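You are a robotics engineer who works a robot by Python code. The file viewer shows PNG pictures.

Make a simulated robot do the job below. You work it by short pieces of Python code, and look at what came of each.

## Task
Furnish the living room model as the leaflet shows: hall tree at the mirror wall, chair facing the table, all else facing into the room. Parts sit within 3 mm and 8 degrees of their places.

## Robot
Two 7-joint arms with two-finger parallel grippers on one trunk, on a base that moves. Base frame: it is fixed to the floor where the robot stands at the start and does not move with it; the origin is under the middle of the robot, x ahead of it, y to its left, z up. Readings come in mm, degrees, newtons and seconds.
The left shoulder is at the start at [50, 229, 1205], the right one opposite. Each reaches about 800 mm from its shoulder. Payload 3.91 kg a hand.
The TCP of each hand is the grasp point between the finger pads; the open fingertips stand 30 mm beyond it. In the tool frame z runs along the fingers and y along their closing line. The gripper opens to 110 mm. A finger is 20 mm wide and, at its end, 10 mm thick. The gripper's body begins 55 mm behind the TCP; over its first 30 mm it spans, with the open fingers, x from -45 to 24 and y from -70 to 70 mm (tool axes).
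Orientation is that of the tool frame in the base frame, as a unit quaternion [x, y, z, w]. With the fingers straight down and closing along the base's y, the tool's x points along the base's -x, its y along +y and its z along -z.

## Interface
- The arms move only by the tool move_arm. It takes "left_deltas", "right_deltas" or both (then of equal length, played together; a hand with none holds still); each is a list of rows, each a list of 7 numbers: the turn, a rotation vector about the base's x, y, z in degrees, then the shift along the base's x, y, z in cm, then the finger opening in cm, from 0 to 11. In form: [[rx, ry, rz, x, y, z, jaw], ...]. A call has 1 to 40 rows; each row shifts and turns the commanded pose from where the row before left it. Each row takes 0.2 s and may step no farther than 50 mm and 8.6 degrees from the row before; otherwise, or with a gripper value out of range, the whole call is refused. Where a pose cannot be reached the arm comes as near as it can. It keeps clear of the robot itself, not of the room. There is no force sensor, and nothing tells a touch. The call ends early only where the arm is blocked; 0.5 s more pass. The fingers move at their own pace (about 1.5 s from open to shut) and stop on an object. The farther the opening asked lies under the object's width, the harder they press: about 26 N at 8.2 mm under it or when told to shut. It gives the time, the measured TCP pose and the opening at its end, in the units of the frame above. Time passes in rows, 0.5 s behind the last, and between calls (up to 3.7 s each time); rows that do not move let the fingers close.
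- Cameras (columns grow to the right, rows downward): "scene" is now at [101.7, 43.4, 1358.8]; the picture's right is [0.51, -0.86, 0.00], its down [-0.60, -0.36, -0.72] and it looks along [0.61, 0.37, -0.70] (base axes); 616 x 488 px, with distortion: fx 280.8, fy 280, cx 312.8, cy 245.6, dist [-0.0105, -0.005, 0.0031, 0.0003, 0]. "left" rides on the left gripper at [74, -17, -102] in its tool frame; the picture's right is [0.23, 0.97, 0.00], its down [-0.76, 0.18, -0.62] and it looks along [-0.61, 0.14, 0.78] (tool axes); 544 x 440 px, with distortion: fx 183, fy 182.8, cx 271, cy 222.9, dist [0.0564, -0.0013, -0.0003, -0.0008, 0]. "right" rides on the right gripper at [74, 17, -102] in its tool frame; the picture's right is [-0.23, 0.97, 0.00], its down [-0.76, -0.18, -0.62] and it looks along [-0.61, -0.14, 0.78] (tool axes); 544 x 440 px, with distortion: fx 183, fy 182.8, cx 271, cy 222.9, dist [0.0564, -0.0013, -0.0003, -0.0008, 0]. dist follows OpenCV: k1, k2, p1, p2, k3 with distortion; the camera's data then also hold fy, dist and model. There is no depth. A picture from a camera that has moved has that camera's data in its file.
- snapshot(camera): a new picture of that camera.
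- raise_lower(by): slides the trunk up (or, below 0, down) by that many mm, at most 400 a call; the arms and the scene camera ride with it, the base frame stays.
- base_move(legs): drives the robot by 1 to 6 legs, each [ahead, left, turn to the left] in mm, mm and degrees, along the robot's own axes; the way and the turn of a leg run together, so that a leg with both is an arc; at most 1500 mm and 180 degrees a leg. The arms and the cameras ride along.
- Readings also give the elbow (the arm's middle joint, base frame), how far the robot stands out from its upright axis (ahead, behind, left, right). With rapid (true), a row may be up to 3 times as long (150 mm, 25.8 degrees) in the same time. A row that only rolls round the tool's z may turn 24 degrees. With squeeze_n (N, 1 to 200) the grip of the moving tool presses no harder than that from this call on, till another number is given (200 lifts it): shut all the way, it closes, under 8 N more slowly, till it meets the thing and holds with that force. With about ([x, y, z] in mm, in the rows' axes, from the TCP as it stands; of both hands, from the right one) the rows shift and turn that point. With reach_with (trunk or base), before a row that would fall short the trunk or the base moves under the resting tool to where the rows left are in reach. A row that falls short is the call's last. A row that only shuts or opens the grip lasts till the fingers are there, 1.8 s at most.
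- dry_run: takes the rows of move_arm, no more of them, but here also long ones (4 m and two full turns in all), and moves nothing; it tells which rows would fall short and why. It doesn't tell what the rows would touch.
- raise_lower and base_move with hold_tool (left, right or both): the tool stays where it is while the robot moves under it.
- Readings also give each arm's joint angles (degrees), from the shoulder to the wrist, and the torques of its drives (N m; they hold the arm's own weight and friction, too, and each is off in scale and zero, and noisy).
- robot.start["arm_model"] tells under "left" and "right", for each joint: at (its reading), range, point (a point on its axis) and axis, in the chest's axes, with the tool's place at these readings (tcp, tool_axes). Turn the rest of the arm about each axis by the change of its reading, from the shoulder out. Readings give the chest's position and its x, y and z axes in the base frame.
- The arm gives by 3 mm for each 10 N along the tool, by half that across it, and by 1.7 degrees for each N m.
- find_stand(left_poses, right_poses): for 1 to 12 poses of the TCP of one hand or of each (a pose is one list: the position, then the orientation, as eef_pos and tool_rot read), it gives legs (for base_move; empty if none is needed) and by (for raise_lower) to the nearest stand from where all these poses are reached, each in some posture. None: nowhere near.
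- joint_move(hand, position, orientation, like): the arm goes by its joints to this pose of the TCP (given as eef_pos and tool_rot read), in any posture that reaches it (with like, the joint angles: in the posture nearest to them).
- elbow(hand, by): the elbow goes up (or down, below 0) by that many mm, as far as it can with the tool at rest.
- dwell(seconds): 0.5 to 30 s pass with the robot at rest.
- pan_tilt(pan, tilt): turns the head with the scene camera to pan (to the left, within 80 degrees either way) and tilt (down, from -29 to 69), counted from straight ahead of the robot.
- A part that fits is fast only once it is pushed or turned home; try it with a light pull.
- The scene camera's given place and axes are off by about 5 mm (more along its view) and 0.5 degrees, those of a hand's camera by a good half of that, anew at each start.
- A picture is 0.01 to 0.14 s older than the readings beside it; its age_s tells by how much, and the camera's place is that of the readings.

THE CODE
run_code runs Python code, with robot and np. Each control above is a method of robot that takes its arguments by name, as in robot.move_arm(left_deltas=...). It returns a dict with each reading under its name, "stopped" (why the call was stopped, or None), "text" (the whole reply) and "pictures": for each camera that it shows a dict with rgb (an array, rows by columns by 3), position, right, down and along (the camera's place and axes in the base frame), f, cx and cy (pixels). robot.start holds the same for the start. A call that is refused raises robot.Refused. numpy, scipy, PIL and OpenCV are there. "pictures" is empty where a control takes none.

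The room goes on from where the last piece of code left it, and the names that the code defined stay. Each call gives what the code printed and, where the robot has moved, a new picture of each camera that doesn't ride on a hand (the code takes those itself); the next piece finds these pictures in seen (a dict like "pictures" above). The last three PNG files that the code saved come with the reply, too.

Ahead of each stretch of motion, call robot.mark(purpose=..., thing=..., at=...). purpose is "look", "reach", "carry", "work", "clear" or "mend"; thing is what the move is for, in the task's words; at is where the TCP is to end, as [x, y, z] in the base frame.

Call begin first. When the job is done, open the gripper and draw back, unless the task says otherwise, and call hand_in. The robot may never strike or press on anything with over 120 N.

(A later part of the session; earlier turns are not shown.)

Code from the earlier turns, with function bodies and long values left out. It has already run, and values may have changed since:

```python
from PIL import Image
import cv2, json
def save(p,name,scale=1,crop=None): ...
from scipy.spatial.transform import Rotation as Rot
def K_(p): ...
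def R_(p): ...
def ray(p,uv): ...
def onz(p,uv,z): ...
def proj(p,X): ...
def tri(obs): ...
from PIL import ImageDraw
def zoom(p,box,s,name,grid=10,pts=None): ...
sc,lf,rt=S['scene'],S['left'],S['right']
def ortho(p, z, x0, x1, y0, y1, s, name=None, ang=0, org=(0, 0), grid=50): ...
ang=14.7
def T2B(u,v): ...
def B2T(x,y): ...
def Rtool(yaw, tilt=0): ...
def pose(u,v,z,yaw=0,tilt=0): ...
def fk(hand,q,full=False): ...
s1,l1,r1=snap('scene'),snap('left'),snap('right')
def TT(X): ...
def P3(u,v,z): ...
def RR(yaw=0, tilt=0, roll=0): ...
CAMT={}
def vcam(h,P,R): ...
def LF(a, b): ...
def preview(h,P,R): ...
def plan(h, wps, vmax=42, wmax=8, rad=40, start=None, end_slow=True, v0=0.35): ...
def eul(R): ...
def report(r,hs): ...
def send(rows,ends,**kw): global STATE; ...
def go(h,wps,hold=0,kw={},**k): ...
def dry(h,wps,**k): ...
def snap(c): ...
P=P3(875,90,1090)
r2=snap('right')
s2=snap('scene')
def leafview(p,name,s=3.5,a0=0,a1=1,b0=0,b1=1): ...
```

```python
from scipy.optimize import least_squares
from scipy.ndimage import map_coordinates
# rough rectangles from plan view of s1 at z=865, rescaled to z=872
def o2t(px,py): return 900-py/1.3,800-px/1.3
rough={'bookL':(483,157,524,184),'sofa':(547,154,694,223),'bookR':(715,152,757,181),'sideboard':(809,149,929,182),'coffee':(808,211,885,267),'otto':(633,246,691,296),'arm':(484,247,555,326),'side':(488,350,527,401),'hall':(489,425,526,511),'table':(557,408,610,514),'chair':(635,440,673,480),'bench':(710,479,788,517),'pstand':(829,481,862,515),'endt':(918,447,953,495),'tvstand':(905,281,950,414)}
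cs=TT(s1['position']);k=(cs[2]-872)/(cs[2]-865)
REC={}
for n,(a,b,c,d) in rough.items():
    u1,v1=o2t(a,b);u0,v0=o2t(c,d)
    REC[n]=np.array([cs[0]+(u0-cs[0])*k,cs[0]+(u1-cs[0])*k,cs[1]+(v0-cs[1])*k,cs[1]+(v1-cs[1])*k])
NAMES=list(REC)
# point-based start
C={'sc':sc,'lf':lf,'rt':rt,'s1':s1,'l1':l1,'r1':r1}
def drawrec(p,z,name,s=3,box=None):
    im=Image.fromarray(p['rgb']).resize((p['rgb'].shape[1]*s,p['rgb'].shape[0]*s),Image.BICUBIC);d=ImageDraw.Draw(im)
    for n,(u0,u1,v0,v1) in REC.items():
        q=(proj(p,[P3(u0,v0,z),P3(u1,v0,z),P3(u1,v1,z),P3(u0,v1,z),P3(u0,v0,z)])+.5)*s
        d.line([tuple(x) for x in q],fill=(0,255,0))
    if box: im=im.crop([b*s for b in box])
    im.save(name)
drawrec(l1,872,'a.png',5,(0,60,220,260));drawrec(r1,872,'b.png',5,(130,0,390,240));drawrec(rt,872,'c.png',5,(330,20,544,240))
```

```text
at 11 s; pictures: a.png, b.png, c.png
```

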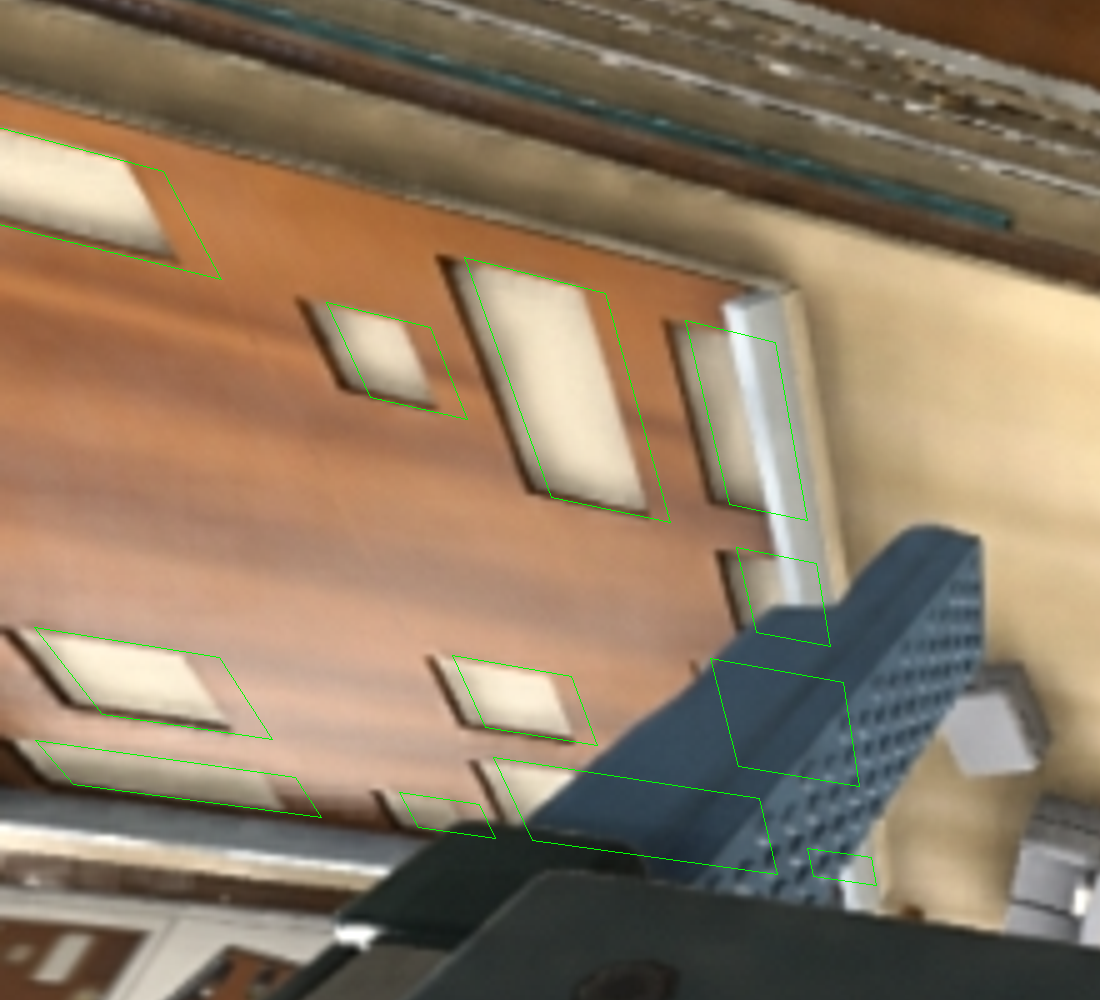

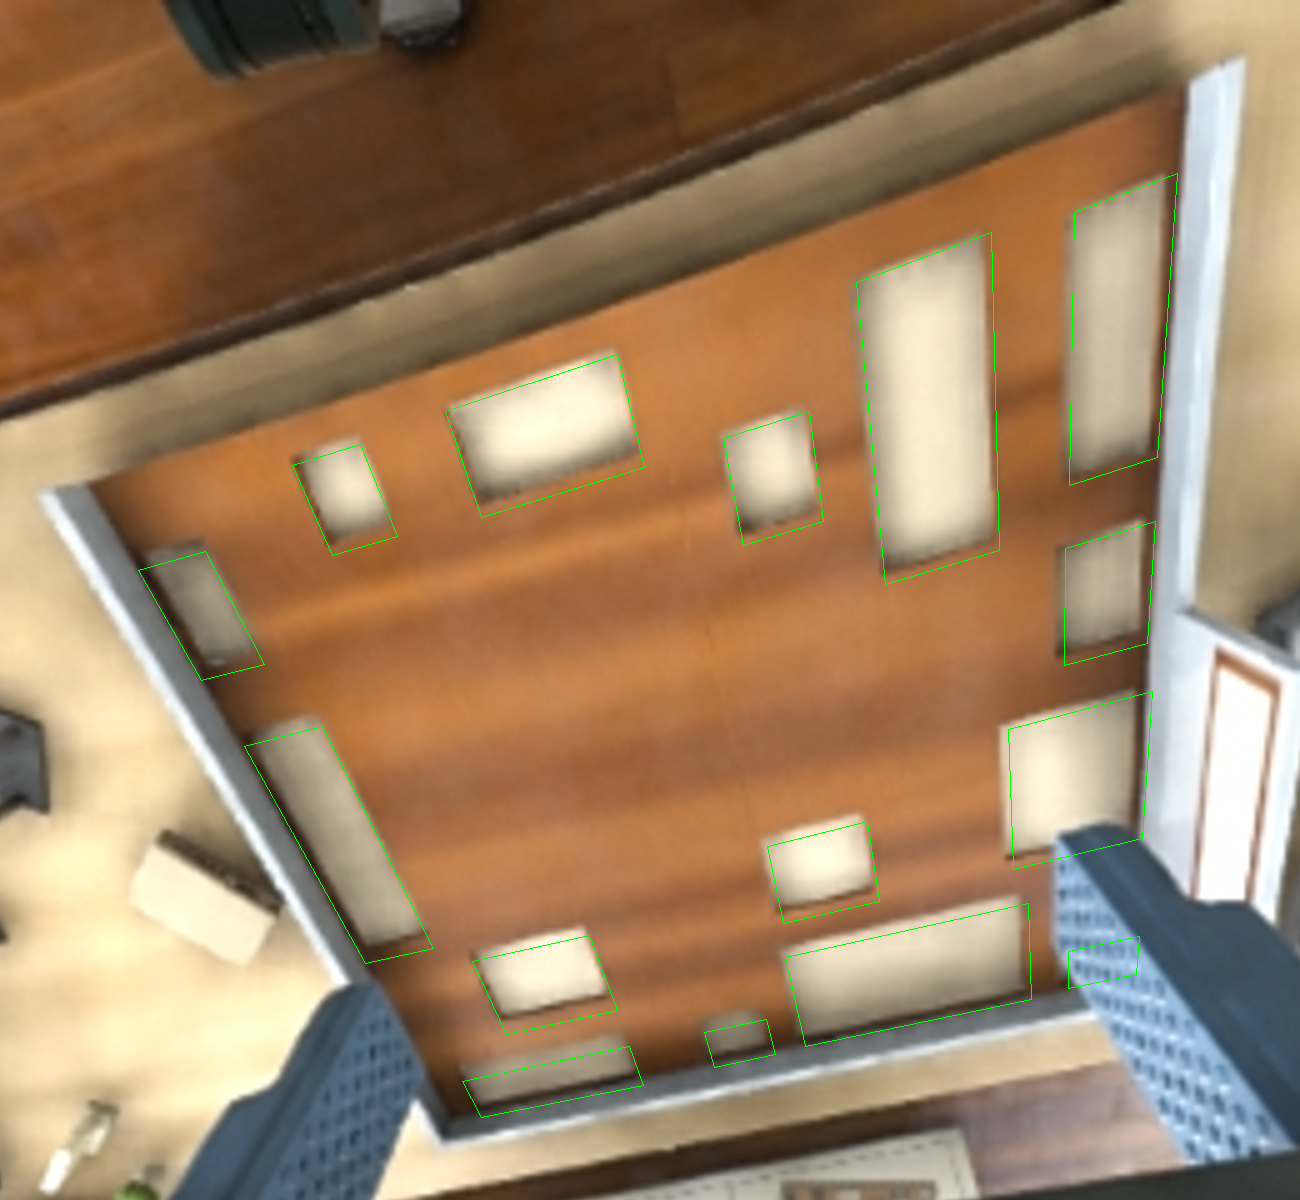

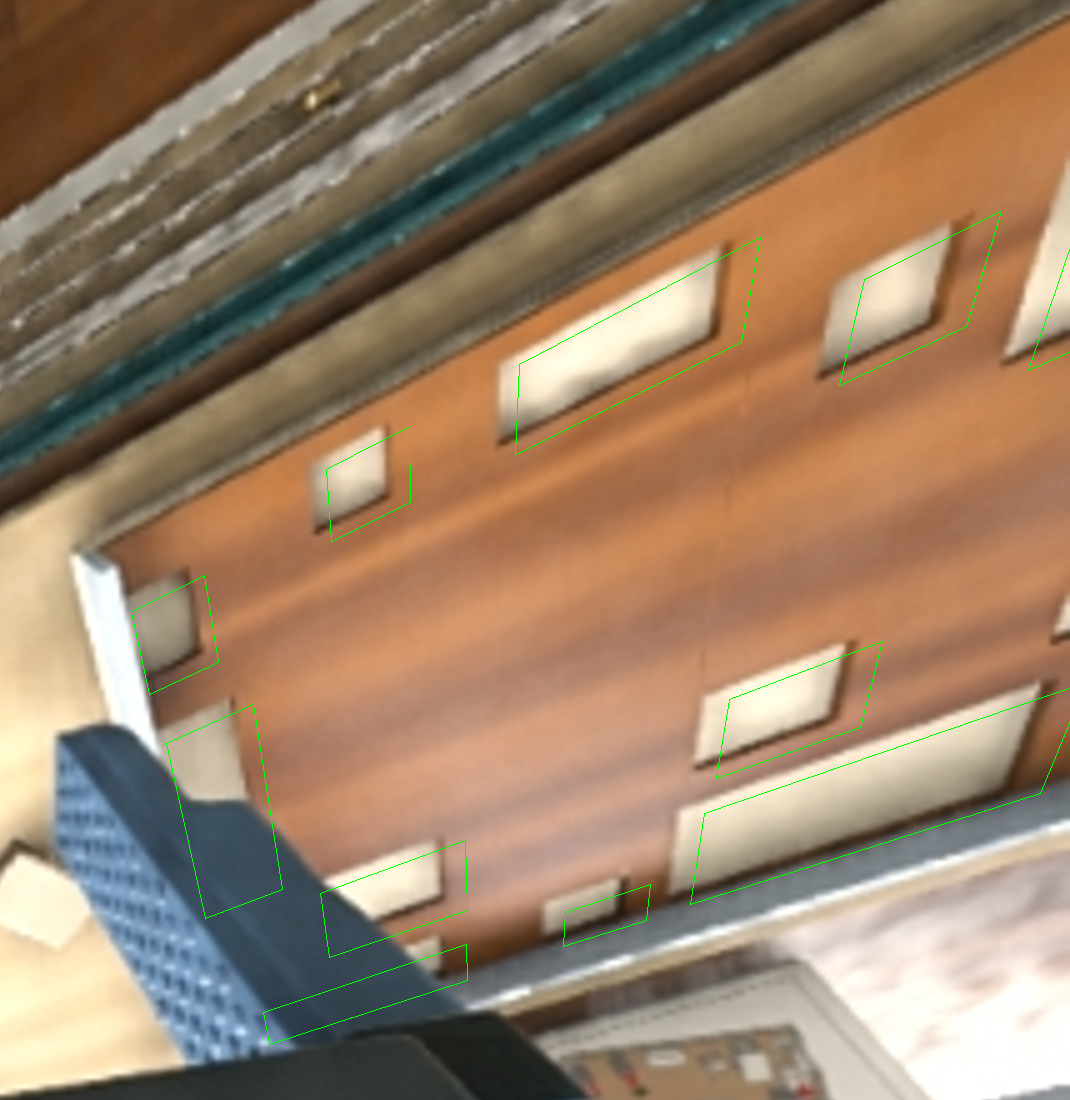

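```python
def nomcam(h):
    s=1 if h=='left' else -1
    right=np.array([.228*s,.9736,0]);right/=np.linalg.norm(right)
    al=np.array([-.6067,.1425*s,.782]);al-=right*(al@right);al/=np.linalg.norm(al)
    return np.array([74,-17*s,-102.]),np.array([right,np.cross(al,right),al])
for h in CAMT: CAMT[h]=nomcam(h)
def fingerpic(p,h,name,op=110,box=(120,150,430,290),s=4.5,cam=None):
    q=cam or vcam(h,np.zeros(3),Rot.identity())
    im=zoom(p,box,s,name);d=ImageDraw.Draw(im)
    for sy in(-1,1):
        y=sy*op/2
        for L in ([(10,y,-30),(10,y,30),(-10,y,30),(-10,y,-30)],[(10,y,30),(10,y+sy*10,30),(10,y+sy*10,0)]):
            pts=np.concatenate([np.linspace(L[i],L[i+1],8) for i in range(len(L)-1)])
            d.line([tuple(x) for x in (proj(q,pts)-box[:2]+.5)*s],fill=(255,0,0))
    im.save(name)
fingerpic(r2,'right','a.png');fingerpic(l1,'left','b.png')
```

```text
at 11 s; pictures: a.png, b.png
```

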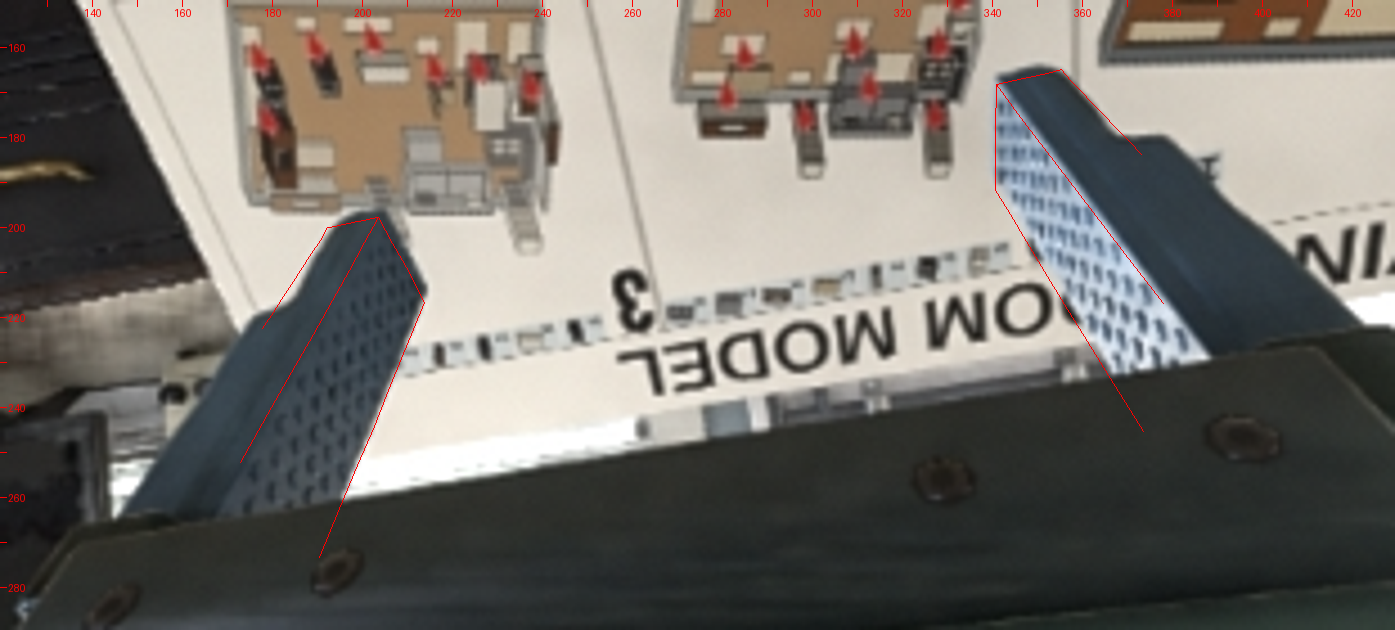

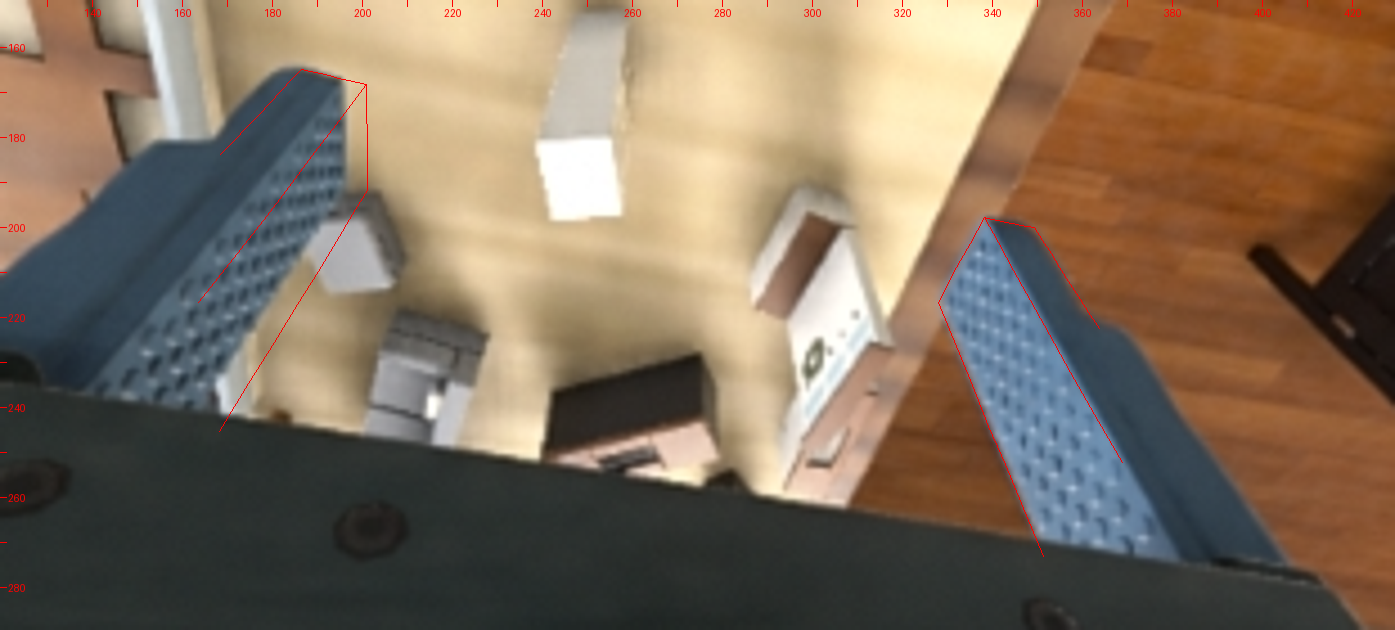

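```python
def corr(p,d):
    # d: 3 shift (camera axes, mm), 3 rot (camera axes, deg)
    q=dict(p);Rm=R_(p);q['position']=p['position']+np.array(d[:3])@Rm
    R2=Rot.from_rotvec(np.radians(d[3:6])).as_matrix().T@Rm
    q['right'],q['down'],q['along']=R2;return q
def nrm(p,uv):
    n=cv2.undistortPointsIter(np.array(uv,float).reshape(-1,1,2),K_(p),np.array(p['dist']),None,None,(3,100,1e-9)).reshape(-1,2)
    return np.c_[n,np.ones(len(n))]
def lres(q,A,B,d):
    Rm=R_(q);n=np.cross((A-q['position'])@Rm.T,(B-q['position'])@Rm.T);n/=np.hypot(n[...,0],n[...,1])[...,None]
    return (n*d).sum(-1)*q['f']
GM={}
for h,poly in (('right',[(0,330),(100,300),(122,272),(140,258),(170,216),(192,192),(208,191),(218,214),(203,256),(357,228),(337,193),(337,162),(358,160),(370,176),(382,176),(422,220),(450,228),(460,290),(544,370),(544,440),(0,440)]),('left',[(0,330),(45,295),(33,265),(64,235),(105,220),(150,176),(166,176),(182,160),(200,162),(200,193),(174,238),(346,266),(324,216),(336,193),(352,196),(376,222),(420,274),(462,335),(544,430),(544,440),(0,440)])):
    m=np.zeros((440,544),np.uint8);cv2.fillPoly(m,[np.array(poly)],1);GM[h]=m
def samp(img,uv):
    uv=np.asarray(uv);return np.stack([map_coordinates(img[...,c].astype(float),[uv[...,1],uv[...,0]],order=1,mode='nearest') for c in range(3)],-1)
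def find_edge(q,A,B,inside,rng,test=None,w=(0,0.3,0.7),margin=2.0,step=1.5,mask=None,minc=12):
    a,b=proj(q,[A,B]);L=np.linalg.norm(b-a)
    if not np.isfinite(L) or L<2*margin+.5 or L>900: return np.zeros((0,2))
    if min((A-q['position'])@q['along'],(B-q['position'])@q['along'])<20: return np.zeros((0,2))
    ts=np.linspace(margin/L,1-margin/L,max(1,min(25,int((L-2*margin)/step)+1)))
    X=A+ts[:,None]*(B-A);c=proj(q,X);t=proj(q,X+(B-A)*1e-3)-c;t/=np.linalg.norm(t,axis=1)[:,None];n=np.c_[-t[:,1],t[:,0]]
    ii=proj(q,[inside])[0];n*=-np.sign(((ii-c)*n).sum(1).mean())  # outward
    H,W=q['rgb'].shape[:2]
    s=np.arange(-rng-1,rng+1.01,.25);uv=c[:,None]+s[None,:,None]*n[:,None]
    col=samp(q['rgb'],uv);out=[]
    for i in range(len(c)):
        if not(2<c[i,0]<W-3 and 2<c[i,1]<H-3): continue
        if mask is not None and mask[int(c[i,1]),int(c[i,0])]: continue
        dcol=col[i,:-4]-col[i,4:]
        g=dcol@np.array(w) if w is not None else np.linalg.norm(dcol,axis=1)
        k=np.argmax(g)
        if k<1 or k>len(g)-2 or g[k]<minc: continue
        lo=k;hi=k
        while lo>0 and g[lo-1]>.5*g[k]: lo-=1
        while hi<len(g)-1 and g[hi+1]>.5*g[k]: hi+=1
        ww=g[lo:hi+1]-.5*g[k];so=(s[2:-2][lo:hi+1]*ww).sum()/ww.sum();e=c[i]+so*n[i]
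        if test and not test(samp(q['rgb'],[e-1.8*n[i]])[0],samp(q['rgb'],[e+1.5*n[i]])[0]): continue
        out.append(e)
    return np.array(out).reshape(-1,2)
def rtest(ci,co): return ci[0]>ci[2]*1.05 and ci[2]>.55*ci[0] and co[0]>1.3*co[2] and co[0]>1.15*co[1]
TR=dict(z=875.,dep=4.,yaw=0.)
def tp(u,v,z,yaw=None):
    a=np.radians(TR['yaw'] if yaw is None else yaw)+np.radians(ang);c0=T2B(640,246);u=np.asarray(u)-640;v=np.asarray(v)-246
    return np.stack([c0[0]+np.cos(a)*u-np.sin(a)*v,c0[1]+np.sin(a)*u+np.cos(a)*v,z+0*u],-1)
EI=[((0,2),(0,3)),((1,2),(1,3)),((0,2),(1,2)),((0,3),(1,3))]
def rec_obs(q,rng,names=None,mask='auto'):
    O=[];cp=TT(q['position'])
    if isinstance(mask,str): mask=GM.get(q['cam'])
    for n in names or NAMES:
        r=REC[n]
        for e,(a,b) in enumerate(EI):
            far=[cp[0]>r[0],cp[0]<r[1],cp[1]>r[2],cp[1]<r[3]][e]
            z=TR['z']-TR['dep']*far
            A=tp(r[a[0]],r[a[1]],z);B=tp(r[b[0]],r[b[1]],z)
            pts=find_edge(q,A,B,tp(r[:2].mean(),r[2:].mean(),z),rng,rtest,mask=mask)
            if len(pts):
                for d in nrm(q,pts): O.append([NAMES.index(n),e,far,*d])
    return np.array(O).reshape(-1,6)
EA=np.array([[a[0],a[1],b[0],b[1]] for a,b in EI])
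def rec_res(q,O,RA,z,dep,yaw):
    i=O[:,0].astype(int);E=EA[O[:,1].astype(int)];zz=z-dep*O[:,2]
    return lres(q,tp(RA[i,E[:,0]],RA[i,E[:,1]],zz,yaw),tp(RA[i,E[:,2]],RA[i,E[:,3]],zz,yaw),O[:,3:])
def fitpose(p,d0=np.zeros(6),rngs=(7,5,3,2),names=None,sig=(5,5,5,.5,.5,.5),mask='auto'):
    d=np.array(d0,float);RA=np.array([REC[n] for n in NAMES])
    for rg in rngs:
        O=rec_obs(corr(p,d),rg,names,mask)
        f=lambda d:np.r_[rec_res(corr(p,d),O,RA,TR['z'],TR['dep'],TR['yaw'])/.7,d/np.array(sig)]
        d=least_squares(f,d,loss='soft_l1').x
    return d,O,np.median(abs(f(d)[:-6]))*.7
PICS=[sc,lf,rt,s2,l1,r1];D0=[]
for p in PICS:
    d,O,m=fitpose(p);D0.append(d);print(p['cam'],p['id'],d.round(2),len(O),round(m,2))
```

```text
scene 0 [ 2.41 -7.14  1.97 -0.26 -0.11  0.02] 323 0.25
left 1 [ 3.46  0.21  2.36 -0.42  0.27 -0.39] 225 0.22
right 2 [ 6.4   3.55 -6.38 -0.57  0.04 -0.36] 388 0.34
scene 7 [ 0.98 -3.68 -0.93 -0.15 -0.09 -0.03] 579 0.34
left 4 [ 0.87 -1.48 -1.82 -0.24  0.66 -0.23] 366 0.31
right 5 [ 0.46  2.19 -7.26 -0.67  0.29 -0.33] 654 0.38
at 11 s; pictures: none, as the robot has not moved
```

```python
MOUNT={'left':np.zeros(6),'right':np.zeros(6),'scene':np.zeros(6)}
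def toolcam(h,M=None):
    q=vcam(h,np.zeros(3),Rot.identity());return corr(q,MOUNT[h] if M is None else M)
def finger_obs(p,M,rng,op=110):
    h=p['cam'];q=toolcam(h,M);q['rgb']=p['rgb'];O=[]
    for sy in(-1,1):
        y=sy*op/2
        for A,B,I in [((-10,y,-12),(-10,y,29),(10,y,0)),((-9,y,30),(9,y,30),(0,y,10)),((10,y,30),(10,y+sy*6,30),(10,y,10))]:
            A,B,I=map(lambda x:np.array(x,float),(A,B,I))
            pts=find_edge(q,A,B,I,rng,w=None,margin=1.5,minc=35)
            if len(pts):
                for d in nrm(q,pts): O.append([*A,*B,*d])
    return np.array(O)
FO={}
for h,ps in (('left',[lf,l1]),('right',[rt,r1,r2])):
    M=np.zeros(6)
    for rg in (6,3,2):
        O=np.concatenate([finger_obs(p,M,rg) for p in ps])
        f=lambda M:np.r_[lres(toolcam(h,M),O[:,:3],O[:,3:6],O[:,6:])/.5,M/np.array([3,3,3,.3,.3,.3])]
        M=least_squares(f,M,loss='soft_l1').x
    FO[h]=O;MOUNT[h]=M;print(h,M.round(2),len(O),np.median(abs(f(M)))*.5)
def basecam(p):
    # camera pose without mount correction; hand cams: average of camera data and TCP reading
    if p['cam']=='scene': return p
    h=p['cam'];st=p['st'];q=vcam(h,np.array(st[h+'_eef_pos']),Rot.from_quat(st[h+'_tool_rot']))
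    o=dict(p);o['position']=(p['position']+q['position'])/2
    U,_,V=np.linalg.svd(R_(p)+R_(q));o['right'],o['down'],o['along']=U@V
    return o
def shiftbase(q,b):
    q=dict(q);R=Rot.from_euler('z',b[2],degrees=True);q['position']=R.apply(q['position'])+[b[0],b[1],0]
    for k in('right','down','along'): q[k]=R.apply(q[k])
    return q
BA=dict(pics=[basecam(p) for p in PICS],obs=[fitpose(p)[1] for p in PICS],stand=[0,0,0,1,1,1],noise=[np.zeros(6) for p in PICS],b=np.zeros(3))
def solveBA(iters=2,sn=(.6,.6,.6,.1,.1,.1)):
    n=len(BA['pics'])
    def unpack(x):
        M={'left':x[0:6],'right':x[6:12],'scene':x[12:18]}
        return M,x[18:21],x[21],x[22],x[23],x[24:84].reshape(15,4),x[84:].reshape(n,6)
    def cam(i,M,b,N):
        p=BA['pics'][i];q=corr(p,M[p['cam']]+N[i])
        return shiftbase(q,b) if BA['stand'][i]==0 else q
    R0=np.array([REC[k] for k in NAMES])
    def f(x):
        M,b,z,dep,yaw,RA,N=unpack(x);r=[]
        for i in range(n):
            O=BA['obs'][i]
            if len(O): r.append(rec_res(cam(i,M,b,N),O,RA,z,dep,yaw)/.3)
        for h in FO: O=FO[h];r.append(lres(toolcam(h,M[h]),O[:,:3],O[:,3:6],O[:,6:])/.3)
        r=np.concatenate(r);r=np.sign(r)*np.sqrt(2*(np.sqrt(1+r*r)-1))*.4
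        return np.r_[r,M['left']/[2,2,3,.3,.3,.3],M['right']/[2,2,3,.3,.3,.3],M['scene']/[4,4,6,.5,.5,.5],b/[2,2,.3],(N/np.array(sn)).ravel(),(RA-R0).ravel()/10]
    x=np.r_[MOUNT['left'],MOUNT['right'],MOUNT['scene'],BA['b'],TR['z'],TR['dep'],TR['yaw'],R0.ravel(),np.ravel(BA['noise'])]
    for it in range(iters):
        s=least_squares(f,x,max_nfev=25);x=s.x
        M,b,z,dep,yaw,RA,N=unpack(x);MOUNT.update(M);BA['b']=b;BA['noise']=list(N);TR.update(z=z,dep=dep,yaw=yaw)
        for k,r in zip(NAMES,RA): REC[k]=r
        BA['cams']=[cam(i,M,b,N) for i in range(n)]
        if it<iters-1: BA['obs']=[rec_obs(q,1.5,q.get('names')) for q in BA['cams']]
    sd=np.sqrt(np.diag(np.linalg.inv(s.jac.T@s.jac)))
    for k in M: print(k,M[k].round(2))
    print('sd',sd[:24].round(2));print('b',b.round(2),TR)
    for i,q in enumerate(BA['cams']): print(q['cam'],q['id'],N[i].round(2),len(BA['obs'][i]),np.median(abs(rec_res(q,BA['obs'][i],RA,z,dep,yaw))).round(2))
    for k in NAMES: r=REC[k];print(k,r.round(1),'c',r[:2].mean().round(1),r[2:].mean().round(1),'size',round(r[1]-r[0],1),round(r[3]-r[2],1))
solveBA(3)
```

```text
left [1.43 1.   5.53 0.5  0.05 0.08] 128 0.2028397003417676
right [-1.22  3.13 -1.23  0.31  0.3  -0.19] 200 0.2643553196165417
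left [1.26 0.13 5.46 0.12 0.11 0.05]
right [-0.2   1.7  -1.2  -0.24 -0.04 -0.1 ]
scene [ 3.01 -1.71  1.68 -0.39  0.11  0.36]
sd [0.3  0.34 0.22 0.12 0.1  0.08 0.31 0.34 0.2  0.13 0.1  0.07 1.57 1.24
 0.94 0.13 0.15 0.11 0.95 1.12 0.09 1.02 0.31 0.17]
b [-0.08  1.49 -0.02] {'z': np.float64(868.642080587465), 'dep': np.float64(3.774639582541562), 'yaw': np.float64(0.48784871490763787)}
scene 0 [ 0.1   0.08 -0.22  0.02  0.02  0.02] 323 0.13
left 1 [ 0.01  0.09 -0.05 -0.03  0.01  0.02] 222 0.1
right 2 [ 0.32  0.02  0.01 -0.03  0.    0.01] 386 0.09
scene 7 [-0.03 -0.12  0.23 -0.03 -0.01 -0.  ] 568 0.11
left 4 [ 0.12 -0.35 -0.15  0.04  0.01  0.  ] 365 0.08
right 5 [ 0.17  0.09  0.07 -0.02  0.01  0.04] 643 0.12
bookL [751.5 775.6 389.6 419.6] c 763.6 404.6 size 24.1 30.1
sofa [723.  776.8 261.  372.8] c 749.9 316.9 size 53.8 111.9
bookR [751.9 776.4 213.  244.1] c 764.2 228.6 size 24.5 31.1
sideboard [750.1 776.7  81.8 172.3] c 763.4 127.0 size 26.6 90.5
coffee [688.4 726.5 117.  173.3] c 707.5 145.2 size 38.1 56.2
otto [667.5 703.4 264.  308.7] c 685.5 286.3 size 35.9 44.7
arm [646.7 704.2 367.4 420.2] c 675.4 393.8 size 57.5 52.9
side [590.3 626.2 391.1 419.9] c 608.2 405.5 size 35.9 28.8
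hall [506.4 570.3 392.1 420.3] c 538.3 406.2 size 63.9 28.2
table [503.3 581.3 328.  368.4] c 542.3 348.2 size 77.9 40.4
chair [528.2 556.3 280.1 308.7] c 542.2 294.4 size 28.1 28.6
bench [499.3 525.5 193.8 251.7] c 512.4 222.8 size 26.2 57.9
pstand [499.4 523.3 137.5 161.1] c 511.3 149.3 size 23.9 23.7
endt [512.7 548.5  68.3  92.6] c 530.6 80.4 size 35.8 24.3
tvstand [574.4 673.8  68.5 101.3] c 624.1 84.9 size 99.4 32.8
at 11 s; pictures: none, as the robot has not moved
```

```python
csc,clf,crt,cs2,cl1,cr1=BA['cams']
def cal(p): return corr(basecam(p),MOUNT[p['cam']])
def T3(*obs):
    X,e=tri(obs);print(TT(X),[list(x) for x in e]);return X
zoom(csc,(490,310,550,365),10,'a.png');zoom(cs2,(570,340,616,385),10,'b.png');zoom(cl1,(320,130,380,170),10,'c.png')
W=Image.new('RGB',(1700,1100))
W.paste(zoom(csc,(490,310,550,365),10,'t.png'),(0,0));W.paste(zoom(cs2,(570,340,616,385),10,'t.png'),(600,0));W.paste(zoom(crt,(180,175,235,215),10,'t.png'),(1100,0))
W.paste(zoom(cl1,(320,130,380,170),10,'t.png'),(0,560));W.paste(zoom(clf,(480,140,540,180),10,'t.png'),(600,560));W.paste(zoom(csc,(60,220,105,260),10,'t.png'),(1200,560))
W.save('a.png')
ortho(cs2,856,440,880,-340,80,3,'b.png',ang=ang,grid=20)
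ortho(cr1,856,440,880,-340,80,3,'c.png',ang=ang,grid=20)
import os;os.remove('t.png')
```

```text
at 11 s; pictures: a.png, b.png, c.png
```

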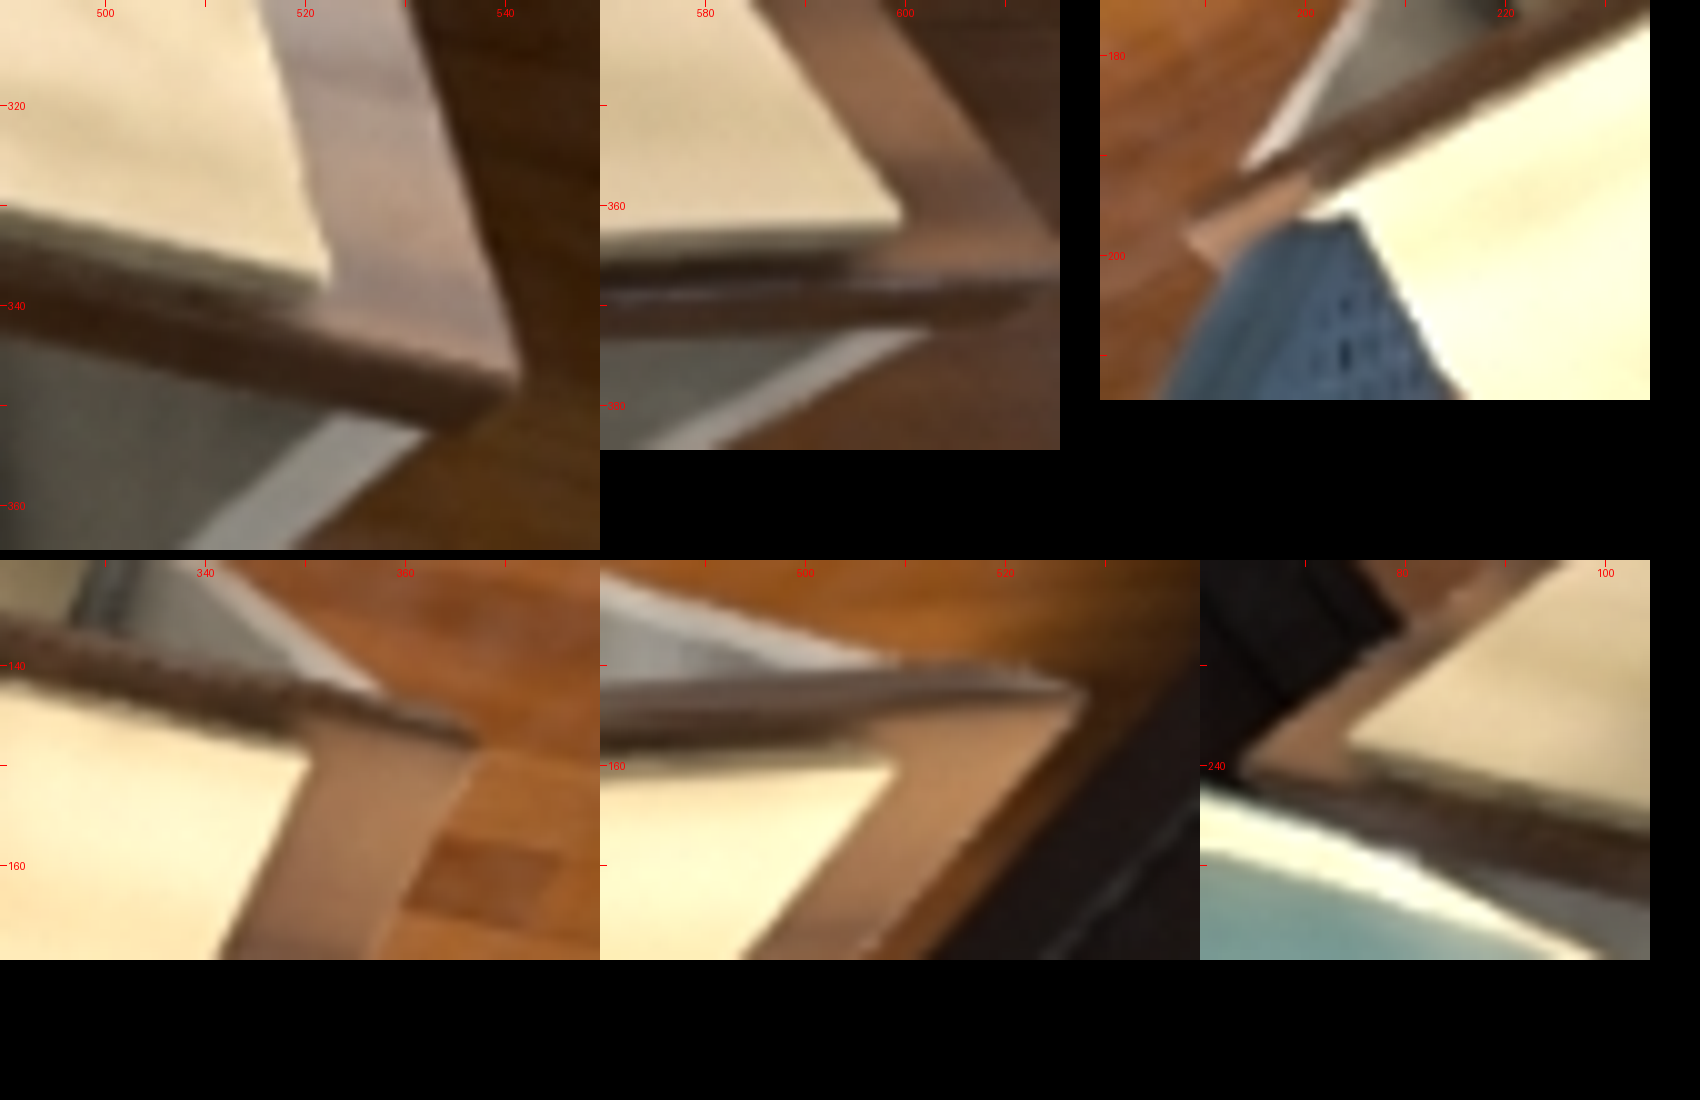

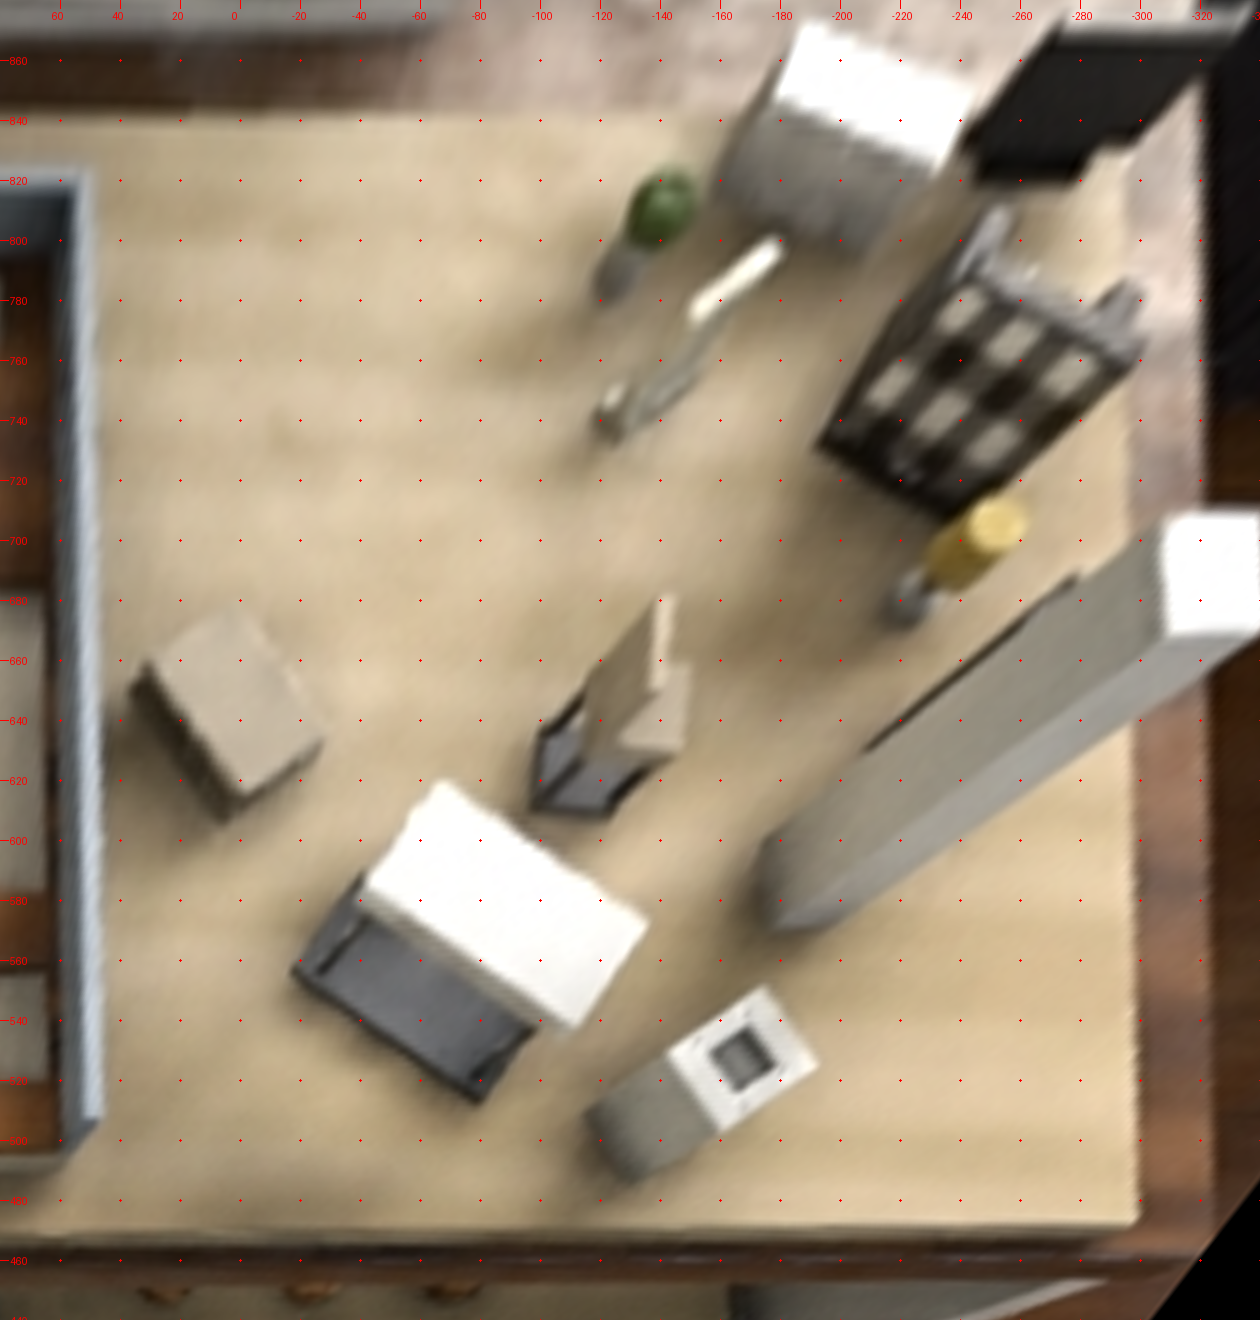

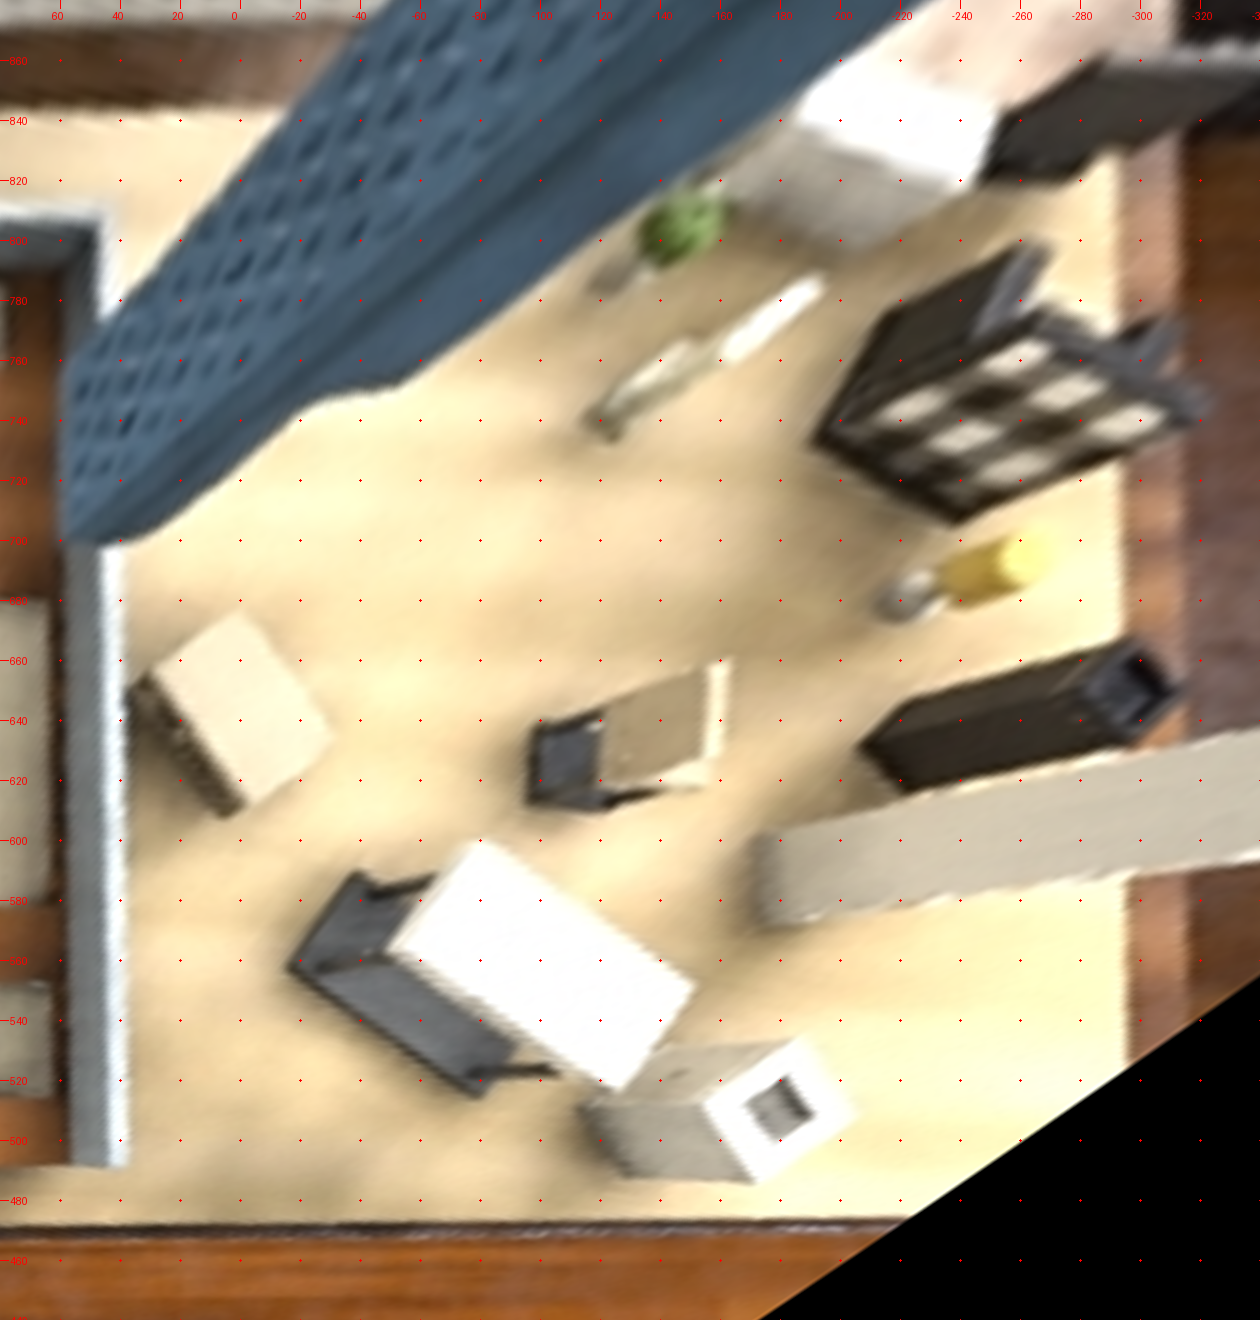

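```python
T3((csc,(522.8,337.7)),(cs2,(600,361.7)))
T3((cl1,(350.6,149.5)),(clf,(509.7,159.8)),(csc,(74,237.5)))
c0=T2B(640,246);ang=ang+TR['yaw'];TR['yaw']=0.;RT=Rot.from_euler('z',ang,degrees=True)
off=B2T(*c0)-[640,246];print(ang,off)
for k in REC: REC[k]=REC[k]+[off[0],off[0],off[1],off[1]]
for k in NAMES: r=REC[k];print(k,r.round(1),'c',r[:2].mean().round(1),r[2:].mean().round(1),'size',round(r[1]-r[0],1),round(r[3]-r[2],1))
ortho(cs2,857,460,920,400,860,2.8,'a.png',ang=ang,grid=20)
ortho(cr1,857,460,920,400,860,2.8,'b.png',ang=ang,grid=20)
ortho(cl1,857,460,920,400,860,2.8,'c.png',ang=ang,grid=20)
```

```text
[ 474.3 -305.4  849.2] [[np.float64(0.0), np.float64(-0.1)], [np.float64(-0.0), np.float64(0.1)]]
[466.3 792.2 848.2] [[np.float64(-0.2), np.float64(0.1)], [np.float64(-0.8), np.float64(0.4)], [np.float64(-0.6), np.float64(0.2)]]
15.187848714907638 [ 2.07135884 -5.45817379]
bookL [753.6 777.7 384.1 414.2] c 765.7 399.2 size 24.1 30.1
sofa [725.1 778.9 255.5 367.4] c 752.0 311.5 size 53.8 111.9
bookR [754.  778.5 207.6 238.7] c 766.2 223.1 size 24.5 31.1
sideboard [752.2 778.8  76.3 166.8] c 765.5 121.5 size 26.6 90.5
coffee [690.5 728.6 111.6 167.8] c 709.6 139.7 size 38.1 56.2
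otto [669.6 705.5 258.5 303.2] c 687.5 280.9 size 35.9 44.7
arm [648.7 706.3 361.9 414.8] c 677.5 388.3 size 57.5 52.9
side [592.3 628.2 385.6 414.5] c 610.3 400.0 size 35.9 28.8
hall [508.5 572.3 386.7 414.9] c 540.4 400.8 size 63.9 28.2
table [505.4 583.3 322.6 363. ] c 544.4 342.8 size 77.9 40.4
chair [530.3 558.4 274.7 303.3] c 544.3 289.0 size 28.1 28.6
bench [501.4 527.6 188.4 246.3] c 514.5 217.3 size 26.2 57.9
pstand [501.5 525.4 132.  155.7] c 513.4 143.8 size 23.9 23.7
endt [514.8 550.6  62.8  87.1] c 532.7 75.0 size 35.8 24.3
tvstand [576.4 675.8  63.   95.9] c 626.1 79.4 size 99.4 32.8
at 11 s; pictures: a.png, b.png, c.png
```

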